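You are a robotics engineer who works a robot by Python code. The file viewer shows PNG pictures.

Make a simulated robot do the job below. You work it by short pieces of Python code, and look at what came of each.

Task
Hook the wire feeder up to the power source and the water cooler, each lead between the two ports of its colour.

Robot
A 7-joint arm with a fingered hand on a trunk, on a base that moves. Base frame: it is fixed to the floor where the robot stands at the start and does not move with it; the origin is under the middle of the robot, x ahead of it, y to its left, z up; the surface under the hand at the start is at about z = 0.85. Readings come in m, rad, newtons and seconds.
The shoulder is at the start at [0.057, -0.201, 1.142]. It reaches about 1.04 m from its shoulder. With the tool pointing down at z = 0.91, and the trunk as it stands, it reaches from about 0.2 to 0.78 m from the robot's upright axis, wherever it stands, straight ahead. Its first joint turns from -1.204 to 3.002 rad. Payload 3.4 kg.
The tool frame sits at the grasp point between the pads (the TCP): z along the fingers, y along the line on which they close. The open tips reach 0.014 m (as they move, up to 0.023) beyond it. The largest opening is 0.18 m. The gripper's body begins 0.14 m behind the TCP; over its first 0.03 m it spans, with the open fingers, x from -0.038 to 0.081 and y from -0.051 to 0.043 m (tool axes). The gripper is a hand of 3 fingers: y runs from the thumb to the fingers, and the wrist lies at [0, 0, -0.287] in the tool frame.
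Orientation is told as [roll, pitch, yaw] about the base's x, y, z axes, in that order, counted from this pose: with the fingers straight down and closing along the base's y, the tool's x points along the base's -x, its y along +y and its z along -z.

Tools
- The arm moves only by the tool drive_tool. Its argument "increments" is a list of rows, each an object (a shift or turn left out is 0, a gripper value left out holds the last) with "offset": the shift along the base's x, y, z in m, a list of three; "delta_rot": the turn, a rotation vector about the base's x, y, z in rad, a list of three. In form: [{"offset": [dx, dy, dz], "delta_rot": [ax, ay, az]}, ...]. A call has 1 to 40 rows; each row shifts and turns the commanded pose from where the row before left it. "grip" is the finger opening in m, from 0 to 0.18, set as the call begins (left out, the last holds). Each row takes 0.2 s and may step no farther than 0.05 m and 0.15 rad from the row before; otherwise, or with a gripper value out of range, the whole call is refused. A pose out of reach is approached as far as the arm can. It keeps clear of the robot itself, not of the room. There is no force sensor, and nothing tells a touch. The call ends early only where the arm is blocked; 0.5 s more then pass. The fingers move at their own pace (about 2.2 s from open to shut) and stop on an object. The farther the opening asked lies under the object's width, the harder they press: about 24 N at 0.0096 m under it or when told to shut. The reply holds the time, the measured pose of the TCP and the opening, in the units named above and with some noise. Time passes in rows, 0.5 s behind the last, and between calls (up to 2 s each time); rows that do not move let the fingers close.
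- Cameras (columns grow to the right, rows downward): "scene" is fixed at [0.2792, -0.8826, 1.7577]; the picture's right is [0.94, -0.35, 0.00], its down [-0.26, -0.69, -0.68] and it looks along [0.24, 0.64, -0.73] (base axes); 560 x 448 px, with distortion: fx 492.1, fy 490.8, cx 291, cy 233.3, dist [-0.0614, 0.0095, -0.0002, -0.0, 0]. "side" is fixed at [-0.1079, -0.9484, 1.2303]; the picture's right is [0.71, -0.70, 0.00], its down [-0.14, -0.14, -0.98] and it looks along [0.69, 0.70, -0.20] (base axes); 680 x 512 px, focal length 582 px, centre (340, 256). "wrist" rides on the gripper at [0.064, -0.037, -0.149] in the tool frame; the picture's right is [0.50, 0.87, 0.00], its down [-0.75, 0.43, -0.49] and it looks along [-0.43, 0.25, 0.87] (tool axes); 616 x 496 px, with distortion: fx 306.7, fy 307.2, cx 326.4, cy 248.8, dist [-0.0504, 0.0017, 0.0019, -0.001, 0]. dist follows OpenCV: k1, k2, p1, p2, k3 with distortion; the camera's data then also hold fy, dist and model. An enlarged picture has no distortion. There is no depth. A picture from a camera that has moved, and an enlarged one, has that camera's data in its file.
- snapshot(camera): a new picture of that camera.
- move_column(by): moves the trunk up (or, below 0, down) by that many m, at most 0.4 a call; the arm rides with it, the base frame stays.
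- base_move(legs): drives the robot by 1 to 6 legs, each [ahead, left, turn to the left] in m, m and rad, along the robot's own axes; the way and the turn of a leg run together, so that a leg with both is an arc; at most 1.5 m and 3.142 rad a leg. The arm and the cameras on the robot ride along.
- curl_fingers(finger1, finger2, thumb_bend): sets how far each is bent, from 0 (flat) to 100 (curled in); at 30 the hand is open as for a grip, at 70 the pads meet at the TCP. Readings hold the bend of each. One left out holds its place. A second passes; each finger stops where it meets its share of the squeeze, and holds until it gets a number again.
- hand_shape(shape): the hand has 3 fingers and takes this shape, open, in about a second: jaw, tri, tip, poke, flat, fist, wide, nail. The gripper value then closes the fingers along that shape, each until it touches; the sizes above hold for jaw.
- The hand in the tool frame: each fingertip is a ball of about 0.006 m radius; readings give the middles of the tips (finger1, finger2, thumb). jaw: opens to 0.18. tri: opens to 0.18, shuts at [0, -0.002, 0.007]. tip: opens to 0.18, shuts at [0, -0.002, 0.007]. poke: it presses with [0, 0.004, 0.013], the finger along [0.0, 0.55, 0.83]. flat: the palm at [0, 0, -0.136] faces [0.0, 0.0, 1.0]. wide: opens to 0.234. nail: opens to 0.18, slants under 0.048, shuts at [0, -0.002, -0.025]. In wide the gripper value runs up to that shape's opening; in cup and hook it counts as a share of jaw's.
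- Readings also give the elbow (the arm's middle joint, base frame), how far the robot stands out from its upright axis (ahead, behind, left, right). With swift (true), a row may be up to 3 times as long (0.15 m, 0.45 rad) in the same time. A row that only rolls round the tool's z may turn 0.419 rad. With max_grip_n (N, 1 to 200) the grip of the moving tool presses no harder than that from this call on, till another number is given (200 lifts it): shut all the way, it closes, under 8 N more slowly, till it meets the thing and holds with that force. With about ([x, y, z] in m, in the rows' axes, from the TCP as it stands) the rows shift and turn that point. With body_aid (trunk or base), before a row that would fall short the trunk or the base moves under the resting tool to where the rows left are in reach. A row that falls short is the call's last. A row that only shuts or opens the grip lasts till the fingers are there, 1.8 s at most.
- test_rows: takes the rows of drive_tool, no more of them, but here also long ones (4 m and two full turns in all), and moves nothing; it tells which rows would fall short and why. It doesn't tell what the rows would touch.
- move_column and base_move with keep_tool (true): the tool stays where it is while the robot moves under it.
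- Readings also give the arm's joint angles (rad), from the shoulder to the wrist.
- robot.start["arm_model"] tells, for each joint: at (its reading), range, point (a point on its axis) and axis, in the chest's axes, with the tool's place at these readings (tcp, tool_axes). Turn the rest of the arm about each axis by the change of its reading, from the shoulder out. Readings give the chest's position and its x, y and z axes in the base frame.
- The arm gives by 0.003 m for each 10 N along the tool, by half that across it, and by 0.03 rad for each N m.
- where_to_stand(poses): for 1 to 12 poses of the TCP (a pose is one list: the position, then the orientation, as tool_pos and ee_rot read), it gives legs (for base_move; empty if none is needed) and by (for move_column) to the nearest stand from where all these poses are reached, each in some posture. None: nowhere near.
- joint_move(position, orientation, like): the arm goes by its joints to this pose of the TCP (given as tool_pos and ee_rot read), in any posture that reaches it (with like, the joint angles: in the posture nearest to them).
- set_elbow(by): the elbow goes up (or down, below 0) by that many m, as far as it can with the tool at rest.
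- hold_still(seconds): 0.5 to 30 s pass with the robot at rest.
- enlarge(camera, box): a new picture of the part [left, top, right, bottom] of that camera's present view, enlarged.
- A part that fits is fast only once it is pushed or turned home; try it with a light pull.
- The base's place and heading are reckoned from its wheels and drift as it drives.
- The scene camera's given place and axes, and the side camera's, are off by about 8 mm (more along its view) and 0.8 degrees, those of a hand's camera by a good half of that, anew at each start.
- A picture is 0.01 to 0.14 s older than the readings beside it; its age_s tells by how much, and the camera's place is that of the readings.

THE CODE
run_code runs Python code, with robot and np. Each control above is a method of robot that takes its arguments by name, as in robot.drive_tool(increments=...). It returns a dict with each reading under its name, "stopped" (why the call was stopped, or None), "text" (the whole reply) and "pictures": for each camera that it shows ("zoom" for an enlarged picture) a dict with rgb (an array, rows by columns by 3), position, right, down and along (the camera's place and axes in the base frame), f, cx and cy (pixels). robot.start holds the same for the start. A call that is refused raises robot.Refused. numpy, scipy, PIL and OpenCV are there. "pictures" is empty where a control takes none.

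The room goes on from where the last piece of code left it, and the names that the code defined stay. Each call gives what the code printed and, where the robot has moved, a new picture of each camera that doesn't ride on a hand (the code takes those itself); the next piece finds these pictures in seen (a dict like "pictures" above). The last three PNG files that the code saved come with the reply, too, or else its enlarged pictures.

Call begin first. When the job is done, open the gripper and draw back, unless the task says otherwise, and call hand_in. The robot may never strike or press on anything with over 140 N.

Request:
begin()

```text
The code runs in /workdir/runs/start0.
time: 0.0
tool_pos: [0.5963, 0.1029, 1.1876]
ee_rot: [0.0, 0.001, 0.001]
opening: 0.1801
shape: jaw
bend: [30.0, 30.0, 30.0]
fingertips: [[0.0831, 0.048, 0.0065], [-0.083, 0.048, 0.0071], [0.0003, -0.0954, 0.0073]]
joint angles: [2.142, -0.009, -1.272, 1.11, 1.871, -2.011, -0.318]
elbow: [0.3975, -0.1659, 1.3154]
trunk travel left (down, up): [-0.25, 0.292]
robot x, y, heading: [-0.0001, -0.0028, 0.001]
stands out: [0.688, 0.255, 0.237, 0.267]
chest position: [0.0413, -0.0016, 1.1425]
chest axes: [[0.9918, 0.0002, -0.1276], [0.0, 1.0, 0.0015], [0.1276, -0.0015, 0.9918]]
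at 0 s; pictures: scene, side
```

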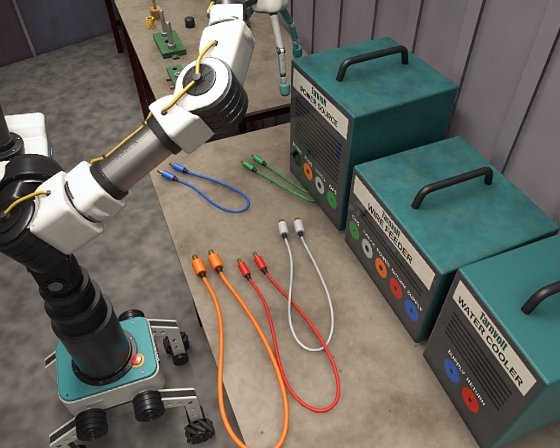

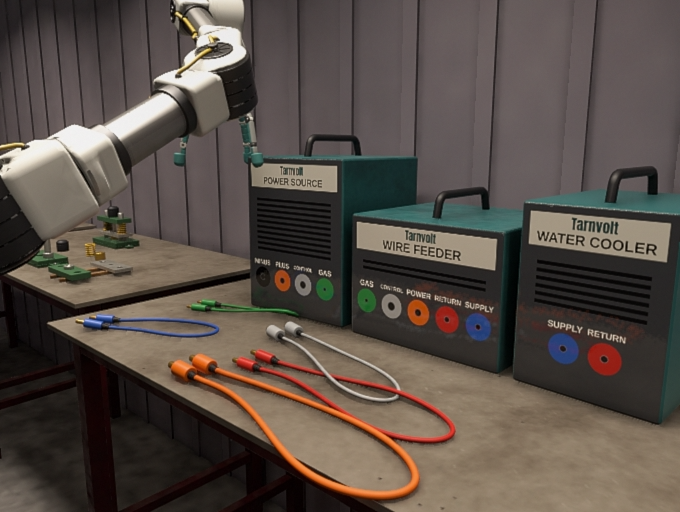

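```python
import json
from PIL import Image
print({k:v for k,v in robot.start.items() if k not in('pictures','text')})
print([m for m in dir(robot) if not m.startswith('_')])
for k,p in robot.start['pictures'].items(): print(k,{a:b for a,b in p.items() if a!='rgb'})
r=robot.enlarge(camera='side',box=[240,240,420,350])
r=robot.enlarge(camera='side',box=[150,300,330,400])
r=robot.snapshot(camera='wrist')
Image.fromarray(r['pictures']['wrist']['rgb']).save('w.png')
print({a:b for a,b in r['pictures']['wrist'].items() if a!='rgb'})
```

```text
{'stopped': None, 'time': 0.0, 'tool_pos': [0.5963, 0.1029, 1.1876], 'ee_rot': [0.0, 0.001, 0.001], 'opening': 0.1801, 'shape': 'jaw', 'bend': [30.0, 30.0, 30.0], 'fingertips': [[0.0831, 0.048, 0.0065], [-0.083, 0.048, 0.0071], [0.0003, -0.0954, 0.0073]], 'joint angles': [2.142, -0.009, -1.272, 1.11, 1.871, -2.011, -0.318], 'elbow': [0.3975, -0.1659, 1.3154], 'trunk travel left (down, up)': [-0.25, 0.292], 'robot x, y, heading': [-0.0001, -0.0028, 0.001], 'stands out': [0.688, 0.255, 0.237, 0.267], 'chest position': [0.0413, -0.0016, 1.1425], 'chest axes': [[0.9918, 0.0002, -0.1276], [0.0, 1.0, 0.0015], [0.1276, -0.0015, 0.9918]], 'arm_model': {'at': [2.14134, -0.0089, -1.27304, 1.10968, 1.87134, -2.01027, -0.31713], 'range': [[-1.15192, 2.96706], [-0.40143, 2.56563], [-2.56563, 2.56563], [0.03491, 2.51327], [-2.86234, 2.86234], [-2.00713, 2.00713], [-3.00197, 3.00197]], 'point': [[0.0153, -0.1244, 0.0004], [0.0153, -0.1993, 0.0005], [0.1122, -0.1982, 0.0632], [0.3329, -0.1649, 0.2173], [0.3849, -0.0805, 0.2815], [0.5016, 0.1068, 0.4001], [0.5088, 0.1066, 0.3456]], 'axis': [[-0.0002, -1.0, 0.0015], [0.5436, -0.0013, -0.8394], [0.8393, 0.0096, 0.5435], [-0.5175, -0.292, 0.8043], [0.2244, 0.8607, 0.457], [0.9419, -0.3119, 0.1248], [0.1306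, -0.0021, -0.9914]], 'slides': [False, False, False, False, False, False, False], 'tcp': [0.5392, 0.1061, 0.1154], 'tool_axes': [[-0.9914, 0.0, -0.1306], [0.0003, 1.0, -0.0021], [0.1306, -0.0021, -0.9914]]}}
['Refused', 'start']
scene {'position': array([ 0.2792, -0.8826,  1.7577]), 'right': array([ 0.9351, -0.3544,  0.    ]), 'down': array([-0.26  , -0.6859, -0.6797]), 'along': array([ 0.2409,  0.6356, -0.7335]), 'f': 492.1, 'cx': 291.0, 'cy': 233.3, 'fy': 490.8, 'dist': array([-0.0614,  0.0095, -0.0002, -0.    ,  0.    ]), 'model': 'radial', 'age_s': 0.113}
wrist {'position': array([0.5324, 0.0656, 1.3348]), 'right': array([-0.5004,  0.8658,  0.0023]), 'down': array([0.7544, 0.4347, 0.4919]), 'along': array([ 0.4248,  0.248 , -0.8707]), 'f': 306.7, 'cx': 326.4, 'cy': 248.8, 'fy': 307.2, 'dist': array([-0.0504,  0.0017,  0.0019, -0.001 ,  0.    ]), 'model': 'radial', 'age_s': 0.136}
side {'position': array([-0.1079, -0.9484,  1.2303]), 'right': array([ 0.7116, -0.7026,  0.    ]), 'down': array([-0.1389, -0.1407, -0.9803]), 'along': array([ 0.6887,  0.6975, -0.1977]), 'f': 582.5, 'cx': 340.0, 'cy': 256.0, 'age_s': 0.126}
{'position': array([0.5324, 0.0656, 1.3348]), 'right': array([-0.5004,  0.8658,  0.0023]), 'down': array([0.7544, 0.4347, 0.4919]), 'along': array([ 0.4248,  0.248 , -0.8707]), 'f': 306.7, 'cx': 326.4, 'cy': 248.8, 'fy': 307.2, 'dist': array([-0.0504,  0.0017,  0.0019, -0.001 ,  0.    ]), 'model': 'radial', 'age_s': 0.136}
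at 0 s; pictures: w.png
```

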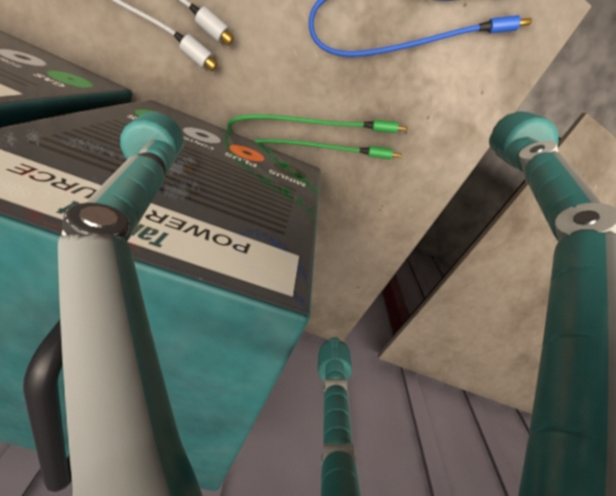

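```python
def zoom(cam,box,name):
    r=robot.enlarge(camera=cam,box=box)
    p=r['pictures']['zoom']
    Image.fromarray(p['rgb']).save(name)
    return p
z1=zoom('side',[240,230,420,350],'z1.png')
z2=zoom('side',[150,300,330,400],'z2.png')
z3=zoom('side',[400,270,640,400],'z3.png')
print({a:b for a,b in z1.items() if a!='rgb'}, z1['rgb'].shape)
```

```text
{'position': array([-0.1079, -0.9484,  1.2303]), 'right': array([ 0.7116, -0.7026,  0.    ]), 'down': array([-0.1389, -0.1407, -0.9803]), 'along': array([ 0.6887,  0.6975, -0.1977]), 'f': 2200.5, 'cx': 377.8, 'cy': 127.6, 'age_s': 0.126} (512, 680, 3)
at 0 s; pictures: z1.png, z2.png, z3.png
```

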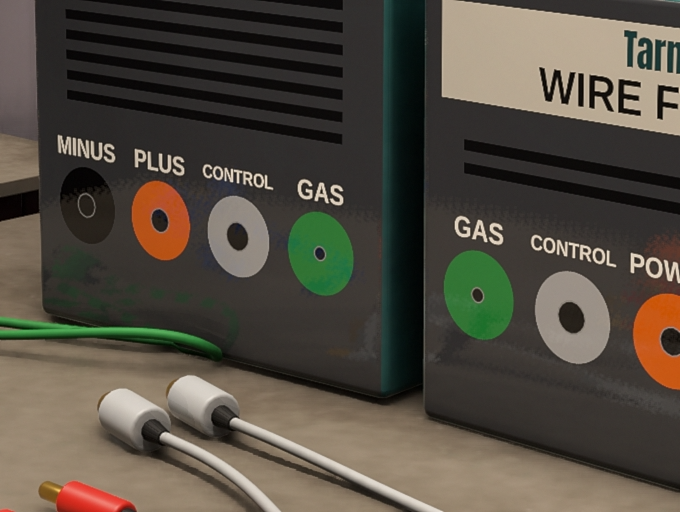

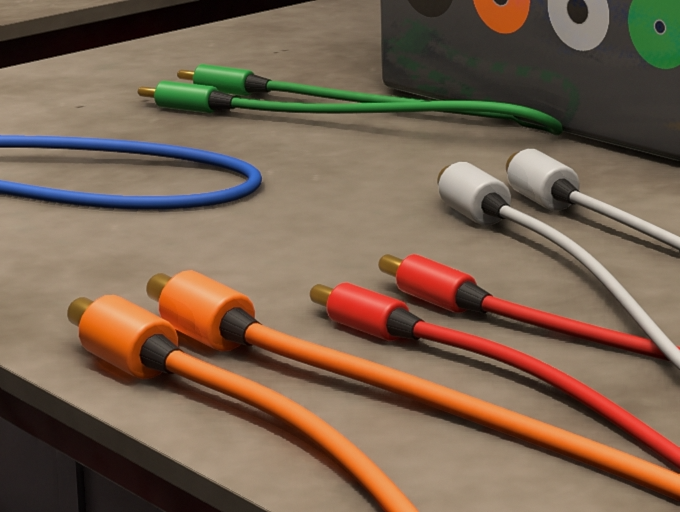

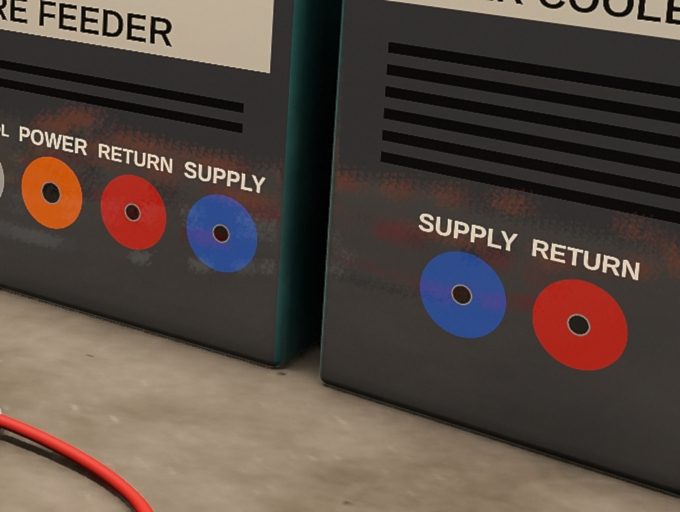

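```python
import cv2
from scipy.spatial.transform import Rotation as Rot
np.set_printoptions(precision=4,suppress=True,linewidth=160)
def KD(p):
    K=np.array([[p['f'],0,p['cx']],[0,p.get('fy',p['f']),p['cy']],[0,0,1.]])
    D=np.array(p.get('dist',np.zeros(5)),float)
    return K,D
def RC(p): return np.array([p['right'],p['down'],p['along']],float)
def ray(p,uv):
    K,D=KD(p)
    n=cv2.undistortPoints(np.array([[uv]],float),K,D)[0,0]
    d=RC(p).T@np.array([n[0],n[1],1.]); return np.array(p['position'],float),d/np.linalg.norm(d)
def proj(p,X):
    K,D=KD(p); X=np.atleast_2d(np.array(X,float))
    c=(X-np.array(p['position']))@RC(p).T
    uv,_=cv2.projectPoints(c.reshape(-1,1,3),np.zeros(3),np.zeros(3),K,D)
    return uv.reshape(-1,2).squeeze()
def tri(obs):
    A=np.zeros((3,3));b=np.zeros(3);rs=[]
    for p,uv in obs:
        o,d=ray(p,uv);M=np.eye(3)-np.outer(d,d);A+=M;b+=M@o;rs.append((o,M))
    X=np.linalg.solve(A,b)
    return X,[float(np.round(np.linalg.norm(M@(X-o)),4)) for o,M in rs]
def onz(p,uv,z):
    o,d=ray(p,uv);return o+d*(z-o[2])/d[2]
s1=zoom('scene',[280,130,420,242],'z1.png')
s2=zoom('scene',[335,210,495,338],'z2.png')
s3=zoom('scene',[410,330,520,418],'z3.png')
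```

```text
at 0 s; pictures: z1.png, z2.png, z3.png
```

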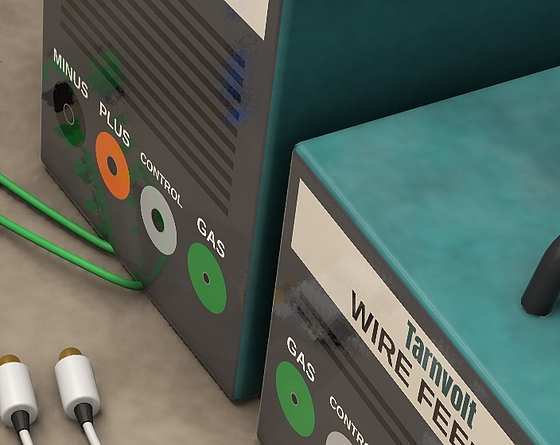

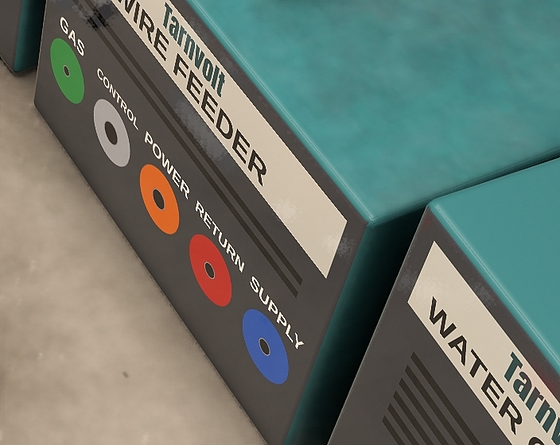

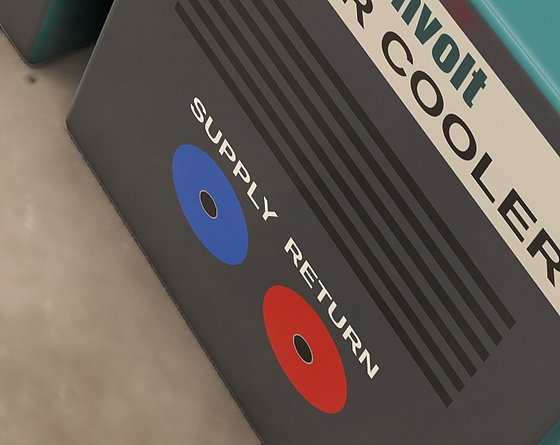

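```python
ports_px={
'P_black':[(z1,(86.5,205)),(s1,(68,114))],
'P_orange':[(z1,(160,220)),(s1,(112,165))],
'P_white':[(z1,(237.5,236)),(s1,(158,219.5))],
'P_green':[(z1,(319.5,253.5)),(s1,(206.5,277.5))],
'F_green':[(z1,(477.5,295.5)),(s2,(66.5,70.5))],
'F_white':[(z1,(571.5,317)),(s2,(111.5,132.5))],
'F_orange':[(z3,(51,192.5)),(s2,(159,199))],
'F_red':[(z3,(133,212)),(s2,(210,270))],
'F_blue':[(z3,(221,233)),(s2,(265,346))],
'C_blue':[(z3,(462,294)),(s3,(208,204))],
'C_red':[(z3,(579,325)),(s3,(303.5,348.5))]}
ports0={}
for k,o in ports_px.items():
    X,e=tri(o);ports0[k]=X;print(k,X,e)
g1=zoom('side',[230,285,330,335],'z1.png')
g2=zoom('scene',[235,140,335,220],'z2.png')
g3=zoom('wrist',[200,80,420,200],'z3.png')
```

```text
P_black [0.6655 0.0868 0.9262] [0.0032, 0.0032]
P_orange [0.6734 0.0269 0.926 ] [0.003, 0.003]
P_white [ 0.6806 -0.0335  0.926 ] [0.0028, 0.0028]
P_green [ 0.6877 -0.0938  0.9256] [0.0026, 0.0026]
F_green [ 0.6952 -0.2046  0.9225] [0.0026, 0.0026]
F_white [ 0.6981 -0.2657  0.923 ] [0.0024, 0.0024]
F_orange [ 0.7009 -0.3265  0.923 ] [0.0024, 0.0024]
F_red [ 0.7038 -0.3872  0.9231] [0.0024, 0.0024]
F_blue [ 0.707  -0.4474  0.9231] [0.0024, 0.0024]
C_blue [ 0.7077 -0.5931  0.9236] [0.0025, 0.0025]
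C_red [ 0.7085 -0.6533  0.9229] [0.0025, 0.0025]
at 0 s; pictures: z1.png, z2.png, z3.png
```

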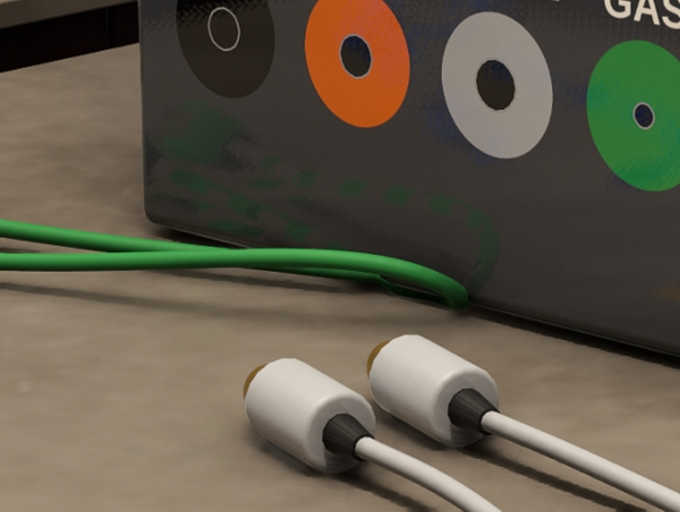

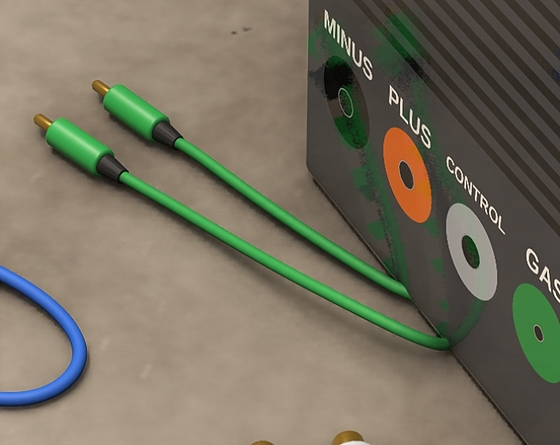

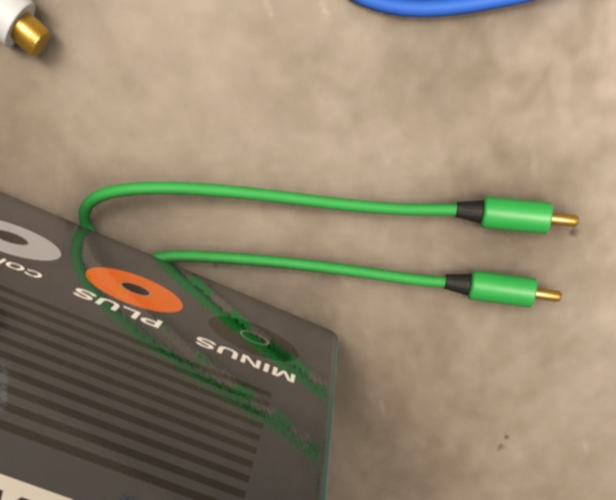

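```python
a1=zoom('scene',[175,205,315,317],'z1.png')
a2=zoom('scene',[150,145,280,249],'z2.png')
a3=zoom('side',[60,280,240,360],'z3.png')
```

```text
at 0 s; pictures: z1.png, z2.png, z3.png
```

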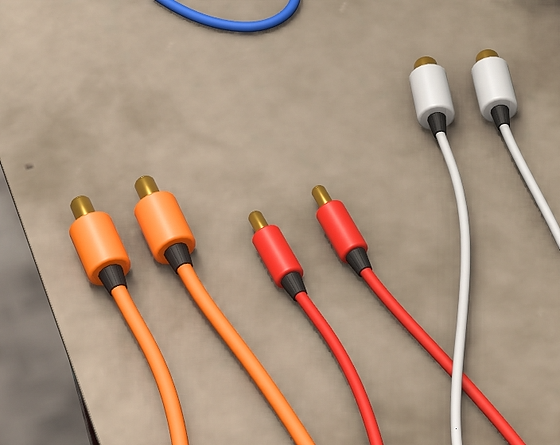

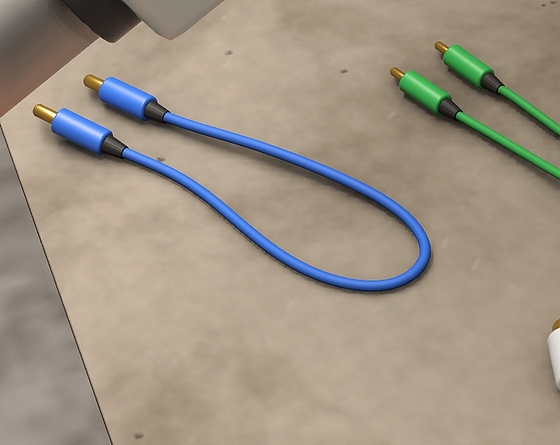

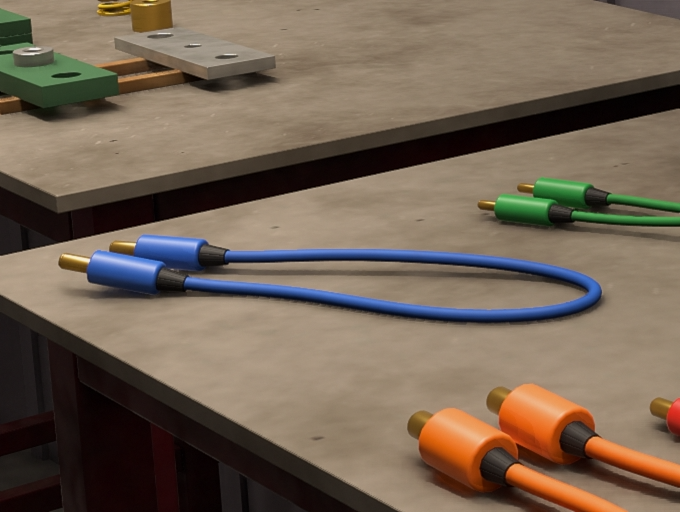

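```python
pl={
'blue1':([(a2,(36,109)),(a3,(61,261))],[(a2,(124,152)),(a3,(186,283))]),
'blue2':([(a2,(86,80)),(a3,(111,247))],[(a2,(166,116)),(a3,(227,256))]),
'green1':([(a2,(392,71)),(a3,(479,205))],[(a2,(458,115)),(a3,(573,216))]),
'green2':([(a2,(437,45)),(a3,(519,188))],[(a2,(500,88)),(a3,(608,199))]),
'orange1':([(a1,(79,201)),(z2,(76,309))],[(a1,(118,288)),(z2,(172,361))]),
'orange2':([(a1,(144,181)),(z2,(155,284))],[(a1,(184,267)),(z2,(250,331))]),
'red1':([(a1,(254,214)),(z2,(315,293))],[(a1,(300,294)),(z2,(416,327))]),
'red2':([(a1,(317,188)),(z2,(384,263))],[(a1,(365,270)),(z2,(486,302))]),
'white1':([(a1,(424,62)),(z2,(446,175))],[(a1,(440,132)),(z2,(503,211))]),
'white2':([(a1,(486,54)),(z2,(514,163))],[(a1,(504,124)),(z2,(574,196))]),
}
pl0={}
for k,(a,b) in pl.items():
    A,e1=tri(a);B,e2=tri(b);pl0[k]=(A,B);d=A-B
    print(k,A,B,e1[0],e2[0],'len %.3f'%np.linalg.norm(d),'yaw %.1f'%np.degrees(np.arctan2(d[1],d[0])))
S0=robot.start['pictures']['scene']
for n,pts in dict(tableedge=[(157,172),(215,390),(290,122)],orange=[(205,275),(221,340),(221,410),(250,450),(283,420),(265,335),(220,270)],red=[(247,280),(273,340),(290,395),(320,410),(338,390),(310,325),(265,272)],white=[(285,240),(290,300),(305,348),(330,335),(320,280),(300,238)],blue=[(176,180),(205,197),(235,212),(249,203),(225,185),(189,172)]).items():
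    print(n,[onz(S0,p,0.853)[:2].round(3).tolist() for p in pts])
```

```text
blue1 [0.3091 0.249  0.8641] [0.3556 0.1993 0.8525] 0.0034 0.0035 len 0.069 yaw 133.1
blue2 [0.3463 0.2755 0.8578] [0.389  0.2222 0.8551] 0.0032 0.0035 len 0.068 yaw 128.7
green1 [0.5435 0.2154 0.8543] [0.5712 0.1552 0.8543] 0.0033 0.0034 len 0.066 yaw 114.7
green2 [0.5808 0.2316 0.8542] [0.6066 0.172  0.8542] 0.0033 0.0035 len 0.065 yaw 113.3
orange1 [ 0.3329 -0.0955  0.8627] [ 0.3393 -0.1641  0.8572] 0.0025 0.0026 len 0.069 yaw 95.3
orange2 [ 0.3733 -0.0939  0.8627] [ 0.3788 -0.1634  0.8588] 0.0023 0.002 len 0.070 yaw 94.5
red1 [ 0.4299 -0.1367  0.855 ] [ 0.437  -0.2046  0.8559] 0.0028 0.0022 len 0.068 yaw 96.0
red2 [ 0.4713 -0.1329  0.8575] [ 0.4785 -0.2011  0.8552] 0.003 0.0027 len 0.069 yaw 96.0
white1 [ 0.5677 -0.057   0.8601] [ 0.5571 -0.1166  0.858 ] 0.0024 0.0029 len 0.061 yaw 79.9
white2 [ 0.6082 -0.0637  0.859 ] [ 0.5969 -0.125   0.8584] 0.0026 0.0031 len 0.062 yaw 79.6
tableedge [[0.304, 0.26], [0.29, -0.436], [0.745, 0.356]]
orange [[0.342, -0.152], [0.331, -0.332], [0.29, -0.479], [0.319, -0.57], [0.394, -0.539], [0.421, -0.353], [0.379, -0.15]]
red [[0.429, -0.2], [0.433, -0.371], [0.423, -0.497], [0.466, -0.545], [0.514, -0.521], [0.519, -0.364], [0.476, -0.193]]
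white [[0.554, -0.115], [0.502, -0.288], [0.489, -0.412], [0.549, -0.402], [0.587, -0.26], [0.592, -0.122]]
blue [[0.348, 0.206], [0.407, 0.109], [0.466, 0.024], [0.511, 0.044], [0.47, 0.137], [0.389, 0.227]]
at 0 s; pictures: none, as the robot has not moved
```

```python
h1=zoom('side',[150,70,290,180],'z1.png')
r=robot.drive_tool(increments=[{'offset':[-0.04,-0.03,0]}]*4+[{'offset':[0,0,0]}],grip=0.18)
r=robot.drive_tool(increments=[{'offset':[0,0,0]}],grip=0.03)
print(r['text'])
print(proj(robot.start['pictures']['side'],r['tool_pos']))
r=robot.snapshot(camera='wrist');Image.fromarray(r['pictures']['wrist']['rgb']).save('w.png')
h2=zoom('side',[100,70,240,190],'z2.png')
```

```text
time: 5.1
tool_pos: [0.4344, -0.0134, 1.1909]
ee_rot: [0.002, 0.001, 0.001]
opening: 0.0296
shape: jaw
bend: [63.0, 63.0, 63.0]
fingertips: [[0.0177, 0.0093, 0.0068], [-0.0181, 0.0111, 0.0061], [-0.0004, -0.0212, 0.0077]]
joint angles: [2.396, 0.471, -1.415, 1.855, 2.325, -1.805, -0.044]
elbow: [0.3259, -0.3475, 1.3774]
joints allow a turn about the tool's z of: [3.491, -2.967]
trunk travel left (down, up): [-0.25, 0.292]
robot x, y, heading: [-0.0001, -0.0028, 0.001]
stands out: [0.5, 0.255, 0.237, 0.42]
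chest position: [0.0406, -0.0043, 1.1437]
chest axes: [[0.992, 0.0004, -0.126], [0.0, 1.0, 0.003], [0.126, -0.0029, 0.992]]
[187.2325 161.1616]
at 5 s; pictures: scene, side, z1.png, w.png, z2.png
```

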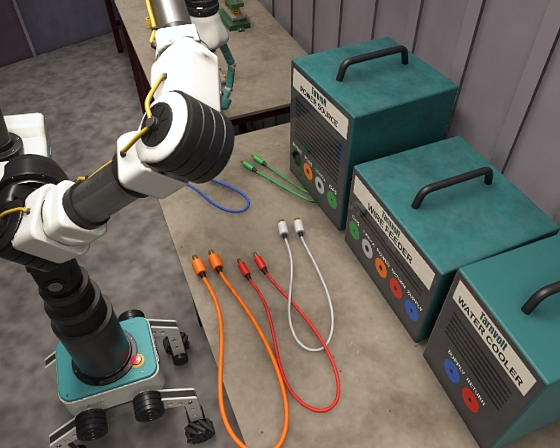

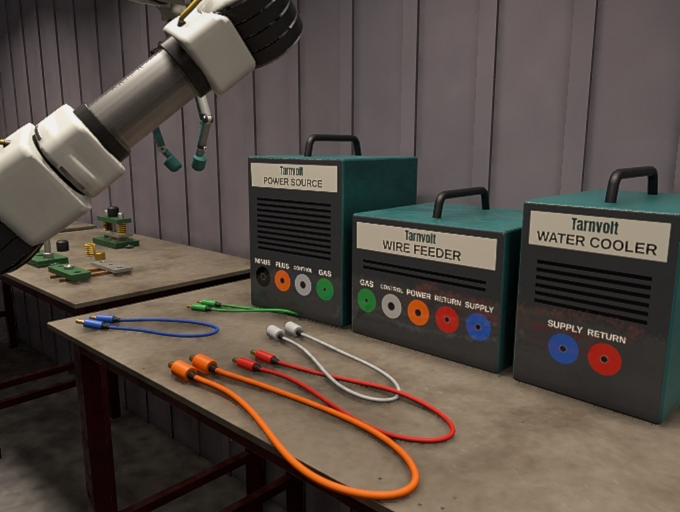

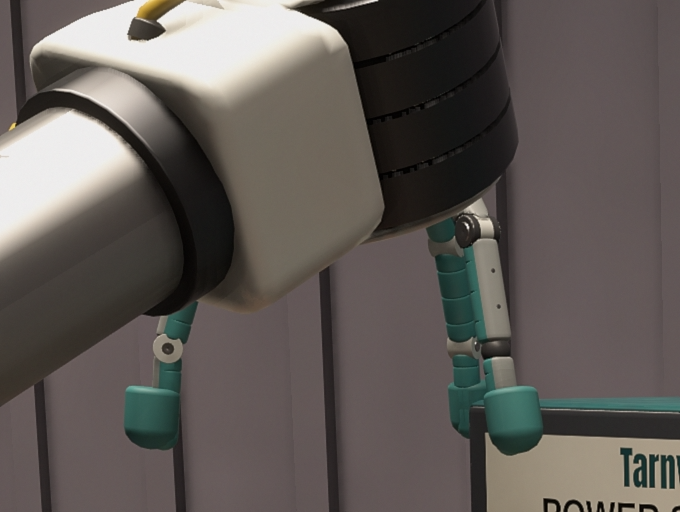

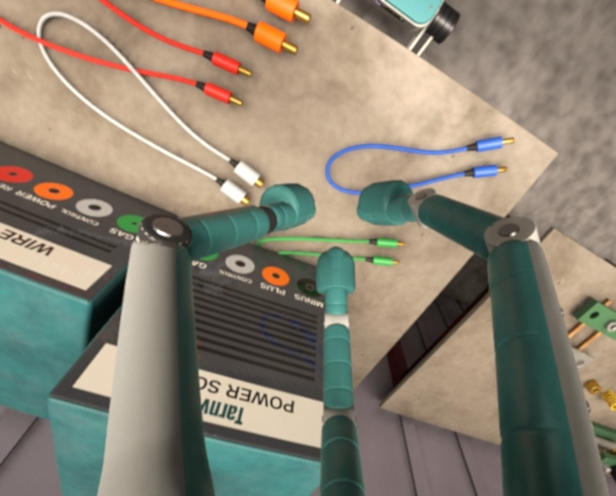

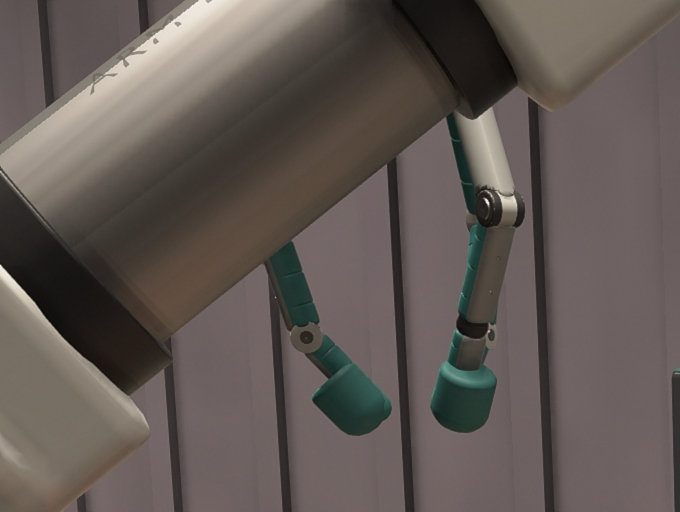

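```python
R0=np.diag([-1.,1,-1])
def Rof(e): return Rot.from_euler('xyz',e).as_matrix()@R0
def eof(R): return Rot.from_matrix(R@R0.T).as_euler('xyz')
last=r if 'tool_pos' in r else None
def upd(r):
    global last
    if 'tool_pos' in r: last=r
    if r.get('stopped'): print('STOPPED:',r['stopped'])
    return r
def pose(): return np.array(last['tool_pos']),Rof(last['ee_rot'])
def rows_between(p0,Ra,p1,Rb,step=0.03,rstep=0.12,n=None):
    d=np.array(p1)-p0; rv=Rot.from_matrix(Rb@Ra.T).as_rotvec()
    if n is None: n=int(max(1,np.ceil(np.linalg.norm(d)/step),np.ceil(np.linalg.norm(rv)/rstep)))
    return [{'offset':(d/n).tolist(),'delta_rot':(rv/n).tolist()} for _ in range(n)]
def drive(rows,**kw):
    for i in range(0,len(rows),40):
        r=upd(robot.drive_tool(increments=rows[i:i+40],**kw))
        if r.get('stopped'): break
    return r
def goto(p,R=None,step=0.03,rstep=0.12,**kw):
    p0,Ra=pose()
    if R is None: R=Ra
    r=drive(rows_between(p0,Ra,p,R,step,rstep),**kw)
    p1,R1=pose()
    print('at',p1,'err',(p1-np.array(p)).round(4),'rot err %.3f'%np.linalg.norm(Rot.from_matrix(R1@R.T).as_rotvec()),'open',last['opening'])
    return r
def snap(cam,name=None):
    r=robot.snapshot(camera=cam);p=r['pictures'][cam]
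    if name: Image.fromarray(p['rgb']).save(name)
    return p
SIDE=robot.start['pictures']['side'];SCENE=robot.start['pictures']['scene']
def zat(cam,X,w,name=None):
    P={'side':SIDE,'scene':SCENE}.get(cam) or snap('wrist')
    H,W=P['rgb'].shape[:2];u,v=proj(P,X);h=w*H/W
    l=int(round(min(max(u-w/2,0),W-w)));t=int(round(min(max(v-h/2,0),H-h)))
    r=robot.enlarge(camera=cam,box=[l,t,l+int(w),t+int(round(h))]);p=r['pictures']['zoom']
    if name: Image.fromarray(p['rgb']).save(name)
    return p
def mosaic(ps,name,cols=2):
    ims=[p['rgb'] if isinstance(p,dict) else p for p in ps]
    H=max(i.shape[0] for i in ims);W=max(i.shape[1] for i in ims)
    rows=int(np.ceil(len(ims)/cols));M=np.zeros((rows*H,cols*W,3),np.uint8)
    for k,i in enumerate(ims): M[k//cols*H:k//cols*H+i.shape[0],k%cols*W:k%cols*W+i.shape[1]]=i
    Image.fromarray(M).save(name)
upd(robot.hold_still(seconds=0.5))
goto([0.45,-0.13,1.06],Rof([0,0,0]))
ims=[];ws=[]
for sh in ['jaw','tri','tip','nail']:
    upd(robot.hand_shape(shape=sh))
    for g in [0.04,0.02,0.0]:
        upd(robot.drive_tool(increments=[{'offset':[0,0,0]}],grip=g))
        upd(robot.hold_still(seconds=0.5))
        print(sh,g,last['opening'],last['bend'],last['fingertips'])
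        if g==0.02:
            ims.append(zat('side',np.array(last['tool_pos'])+[0,0,0.02],114));ws.append(snap('wrist'))
mosaic(ims,'z1.png');mosaic(ws,'z2.png')
```

```text
at [ 0.4496 -0.1309  1.0584] err [-0.0004 -0.0009 -0.0016] rot err 0.004 open 0.0295
jaw 0.04 0.0402 [61.0, 61.0, 61.0] [[0.0233, 0.0133, 0.0068], [-0.0224, 0.0136, 0.0067], [-0.0005, -0.0259, 0.0076]]
jaw 0.02 0.02 [66.0, 66.0, 66.0] [[0.0146, 0.008, 0.007], [-0.014, 0.0078, 0.0068], [-0.0005, -0.016, 0.0068]]
jaw 0.0 0.0 [70.0, 70.0, 72.0] [[0.0037, 0.0039, 0.0086], [-0.0034, 0.0034, 0.0067], [0.0007, -0.002, 0.0062]]
tri 0.04 0.0408 [61.0, 61.0, 61.0] [[0.0228, 0.0127, 0.0075], [-0.0233, 0.0131, 0.0071], [0.0003, -0.0254, 0.0072]]
tri 0.02 0.019 [66.0, 66.0, 66.0] [[0.0142, 0.0085, 0.0063], [-0.0137, 0.0068, 0.0068], [-0.0002, -0.0173, 0.0066]]
tri 0.0 0.0 [70.0, 70.0, 72.0] [[0.0042, 0.0021, 0.0063], [-0.003, 0.0033, 0.0083], [0.0, -0.0015, 0.0055]]
tip 0.04 0.0397 [61.0, 61.0, 61.0] [[0.023, 0.0126, 0.0071], [-0.0235, 0.0125, 0.008], [0.0001, -0.0258, 0.0073]]
tip 0.02 0.0201 [66.0, 66.0, 66.0] [[0.0136, 0.0079, 0.0066], [-0.0136, 0.0077, 0.0073], [-0.0004, -0.0167, 0.0081]]
tip 0.0 0.0 [70.0, 70.0, 71.0] [[0.0038, 0.0044, 0.0068], [-0.0033, 0.004, 0.0068], [0.0004, -0.0022, 0.0066]]
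nail 0.04 0.039 [66.0, 66.0, 48.0] [[0.0225, 0.0139, -0.0252], [-0.0234, 0.0123, -0.024], [0.0002, -0.0257, -0.0248]]
nail 0.02 0.0202 [71.0, 71.0, 48.0] [[0.0144, 0.0081, -0.0252], [-0.0137, 0.0081, -0.0254], [0.0002, -0.0155, -0.0244]]
nail 0.0 0.0 [75.0, 75.0, 51.0] [[0.0056, 0.0026, -0.0259], [-0.0035, 0.0028, -0.0254], [-0.0005, -0.003, -0.0267]]
at 38 s; pictures: scene, side, z1.png, z2.png
```

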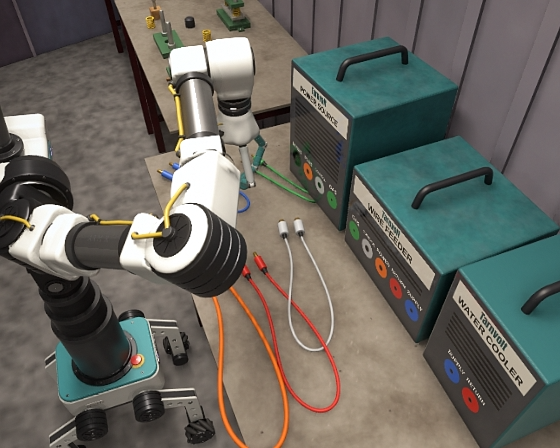

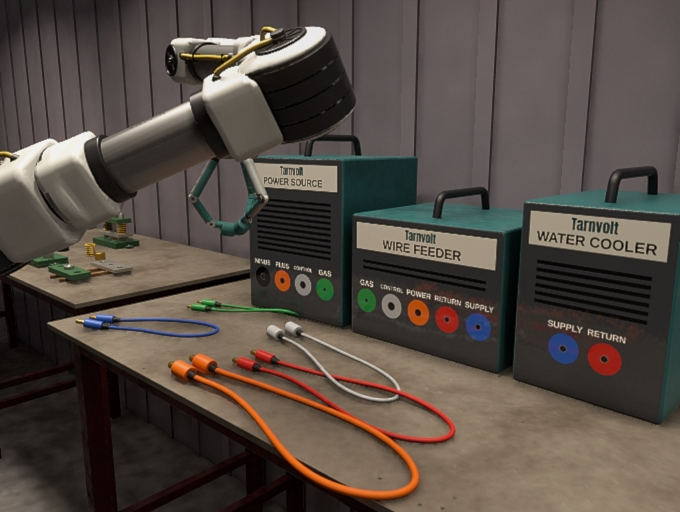

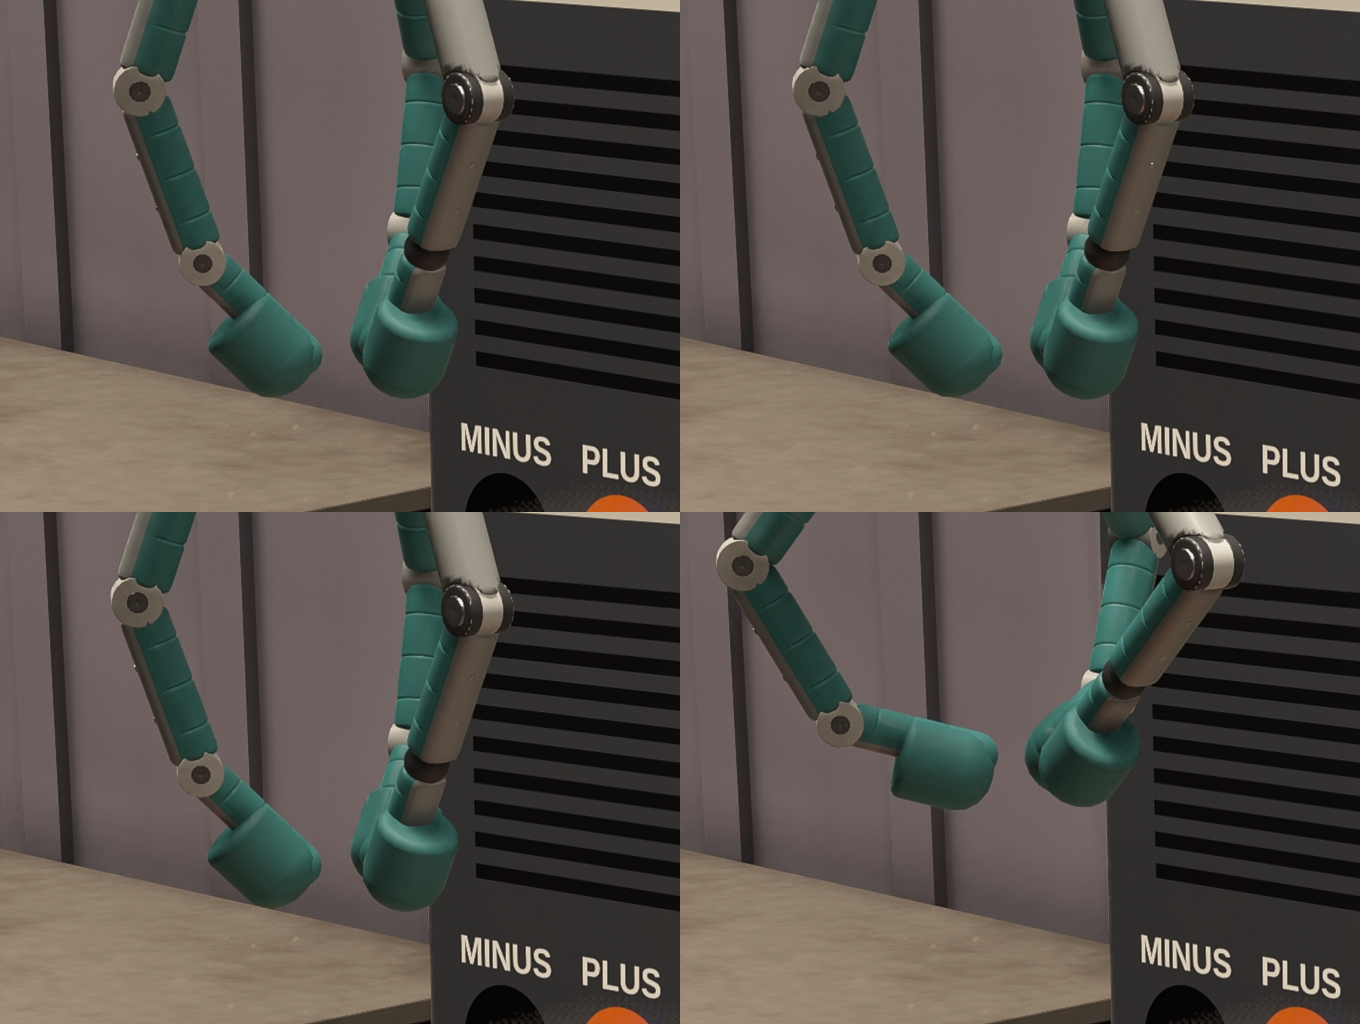

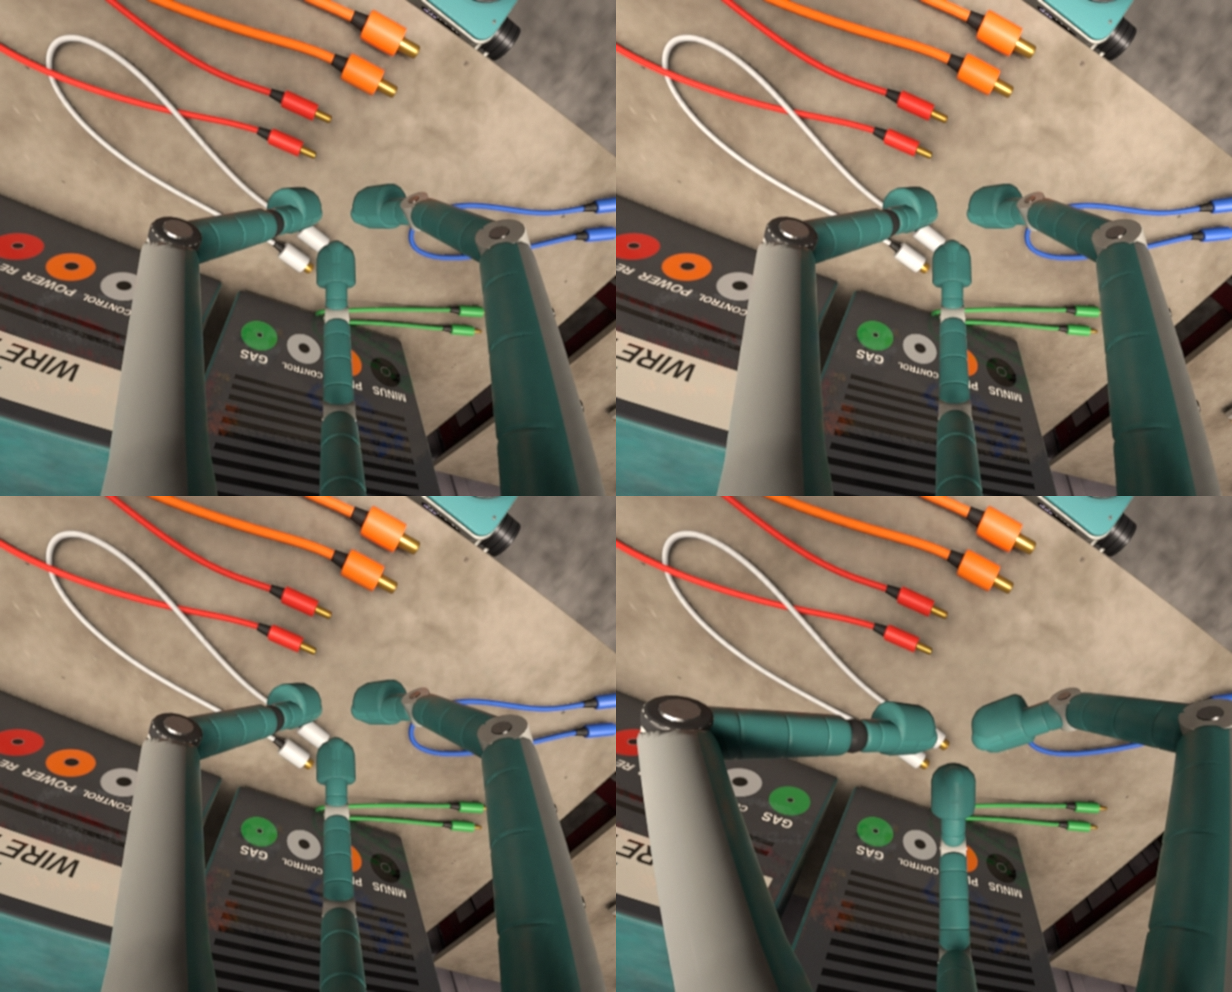

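```python
upd(robot.hand_shape(shape='jaw'))
upd(robot.drive_tool(increments=[{'offset':[0,0,0]}],grip=0.02))
goto([0.385,0.02,0.95],Rof([0,0,0]))
goto([0.385,0.02,0.882],Rof([0,0,0]),step=0.015)
ims=[]
def tips_world():
    p,R=pose();return p+np.array(last['fingertips'])@R.T
for i in range(6):
    upd(robot.drive_tool(increments=[{'offset':[0,0,-0.0025]},{'offset':[0,0,0]}]))
    print(last['tool_pos'],last['opening'],np.array(last['fingertips'])[:,2],tips_world()[:,2])
    if i in(1,3,5): ims.append(zat('side',[0.385,0.02,0.87],114))
mosaic(ims,'z1.png')
```

```text
at [0.3857 0.0186 0.9484] err [ 0.0007 -0.0014 -0.0016] rot err 0.005 open 0.0202
at [0.3828 0.0203 0.8824] err [-0.0022  0.0003  0.0004] rot err 0.006 open 0.0202
[0.3827, 0.0202, 0.8794] 0.0202 [0.0067 0.0071 0.0071] [0.8728 0.8722 0.8723]
[0.3827, 0.0209, 0.8762] 0.0202 [0.0067 0.0071 0.0071] [0.8696 0.869  0.8691]
[0.3835, 0.0203, 0.8752] 0.0202 [0.0067 0.0071 0.0071] [0.8686 0.868  0.8681]
[0.3835, 0.0188, 0.8718] 0.0202 [0.0067 0.0071 0.0071] [0.8652 0.8646 0.8647]
[0.3831, 0.0181, 0.8697] 0.0202 [0.0067 0.0071 0.0071] [0.8631 0.8625 0.8626]
[0.3852, 0.0198, 0.8668] 0.0202 [0.0067 0.0071 0.0071] [0.8602 0.8596 0.8597]
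at 49 s; pictures: scene, side, z1.png
```

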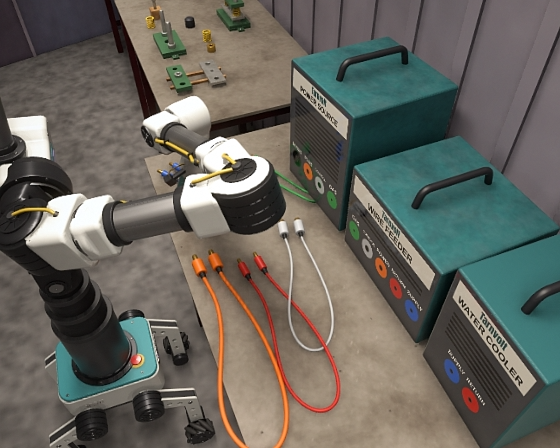

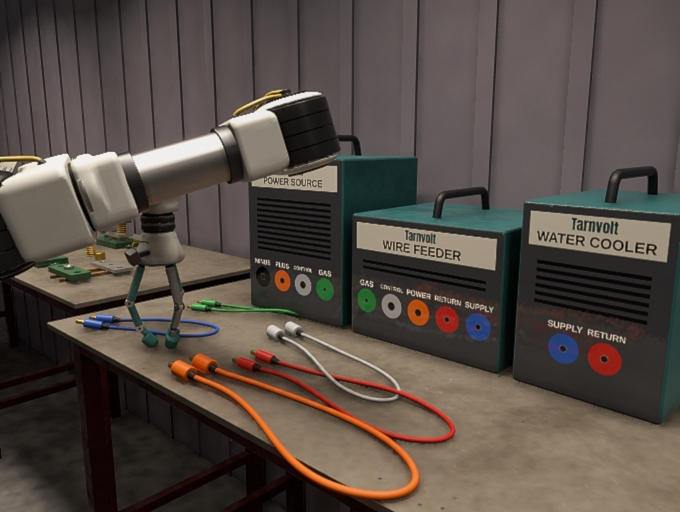

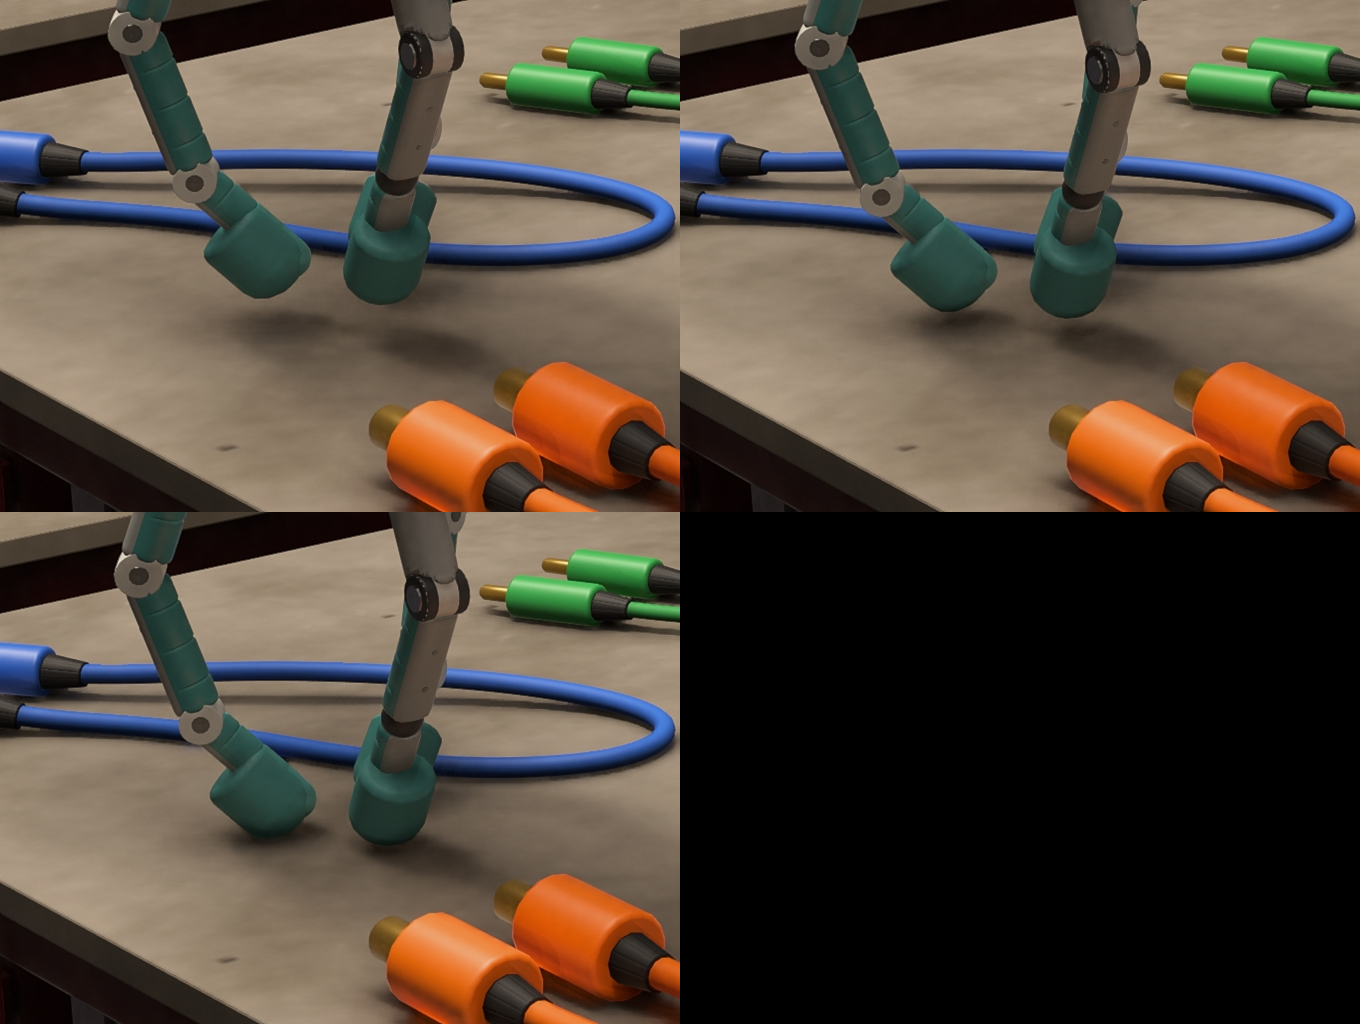

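```python
ims=[]
for i in range(4):
    upd(robot.drive_tool(increments=[{'offset':[0,0,-0.002]},{'offset':[0,0,0]}]))
    print(last['tool_pos'],last['ee_rot'],last['opening'],np.array(last['fingertips']).tolist(),tips_world()[:,2])
    ims.append(zat('side',[0.385,0.02,0.87],114))
    if np.array(last['fingertips'])[:,2].mean()<0.0055: break
mosaic(ims,'z1.png')
```

```text
[0.3841, 0.0203, 0.8651] [0.0, 0.006, -0.002] 0.0202 [[0.0143, 0.0078, 0.0067], [-0.0139, 0.0079, 0.007], [0.0005, -0.016, 0.0071]] [0.8585 0.858  0.858 ]
[0.3838, 0.0201, 0.8649] [0.0, 0.004, -0.002] 0.0203 [[0.0143, 0.0078, 0.0067], [-0.0139, 0.0079, 0.007], [0.0005, -0.016, 0.0071]] [0.8583 0.8578 0.8578]
[0.384, 0.0202, 0.8646] [0.003, 0.002, 0.0] 0.0208 [[0.0143, 0.0078, 0.0067], [-0.0139, 0.0079, 0.007], [0.0005, -0.016, 0.0071]] [0.858  0.8576 0.8575]
[0.3841, 0.0198, 0.8645] [0.001, -0.001, -0.003] 0.0204 [[0.0143, 0.0078, 0.0067], [-0.0139, 0.0079, 0.007], [0.0005, -0.016, 0.0071]] [0.8578 0.8575 0.8574]
at 52 s; pictures: scene, side, z1.png
```

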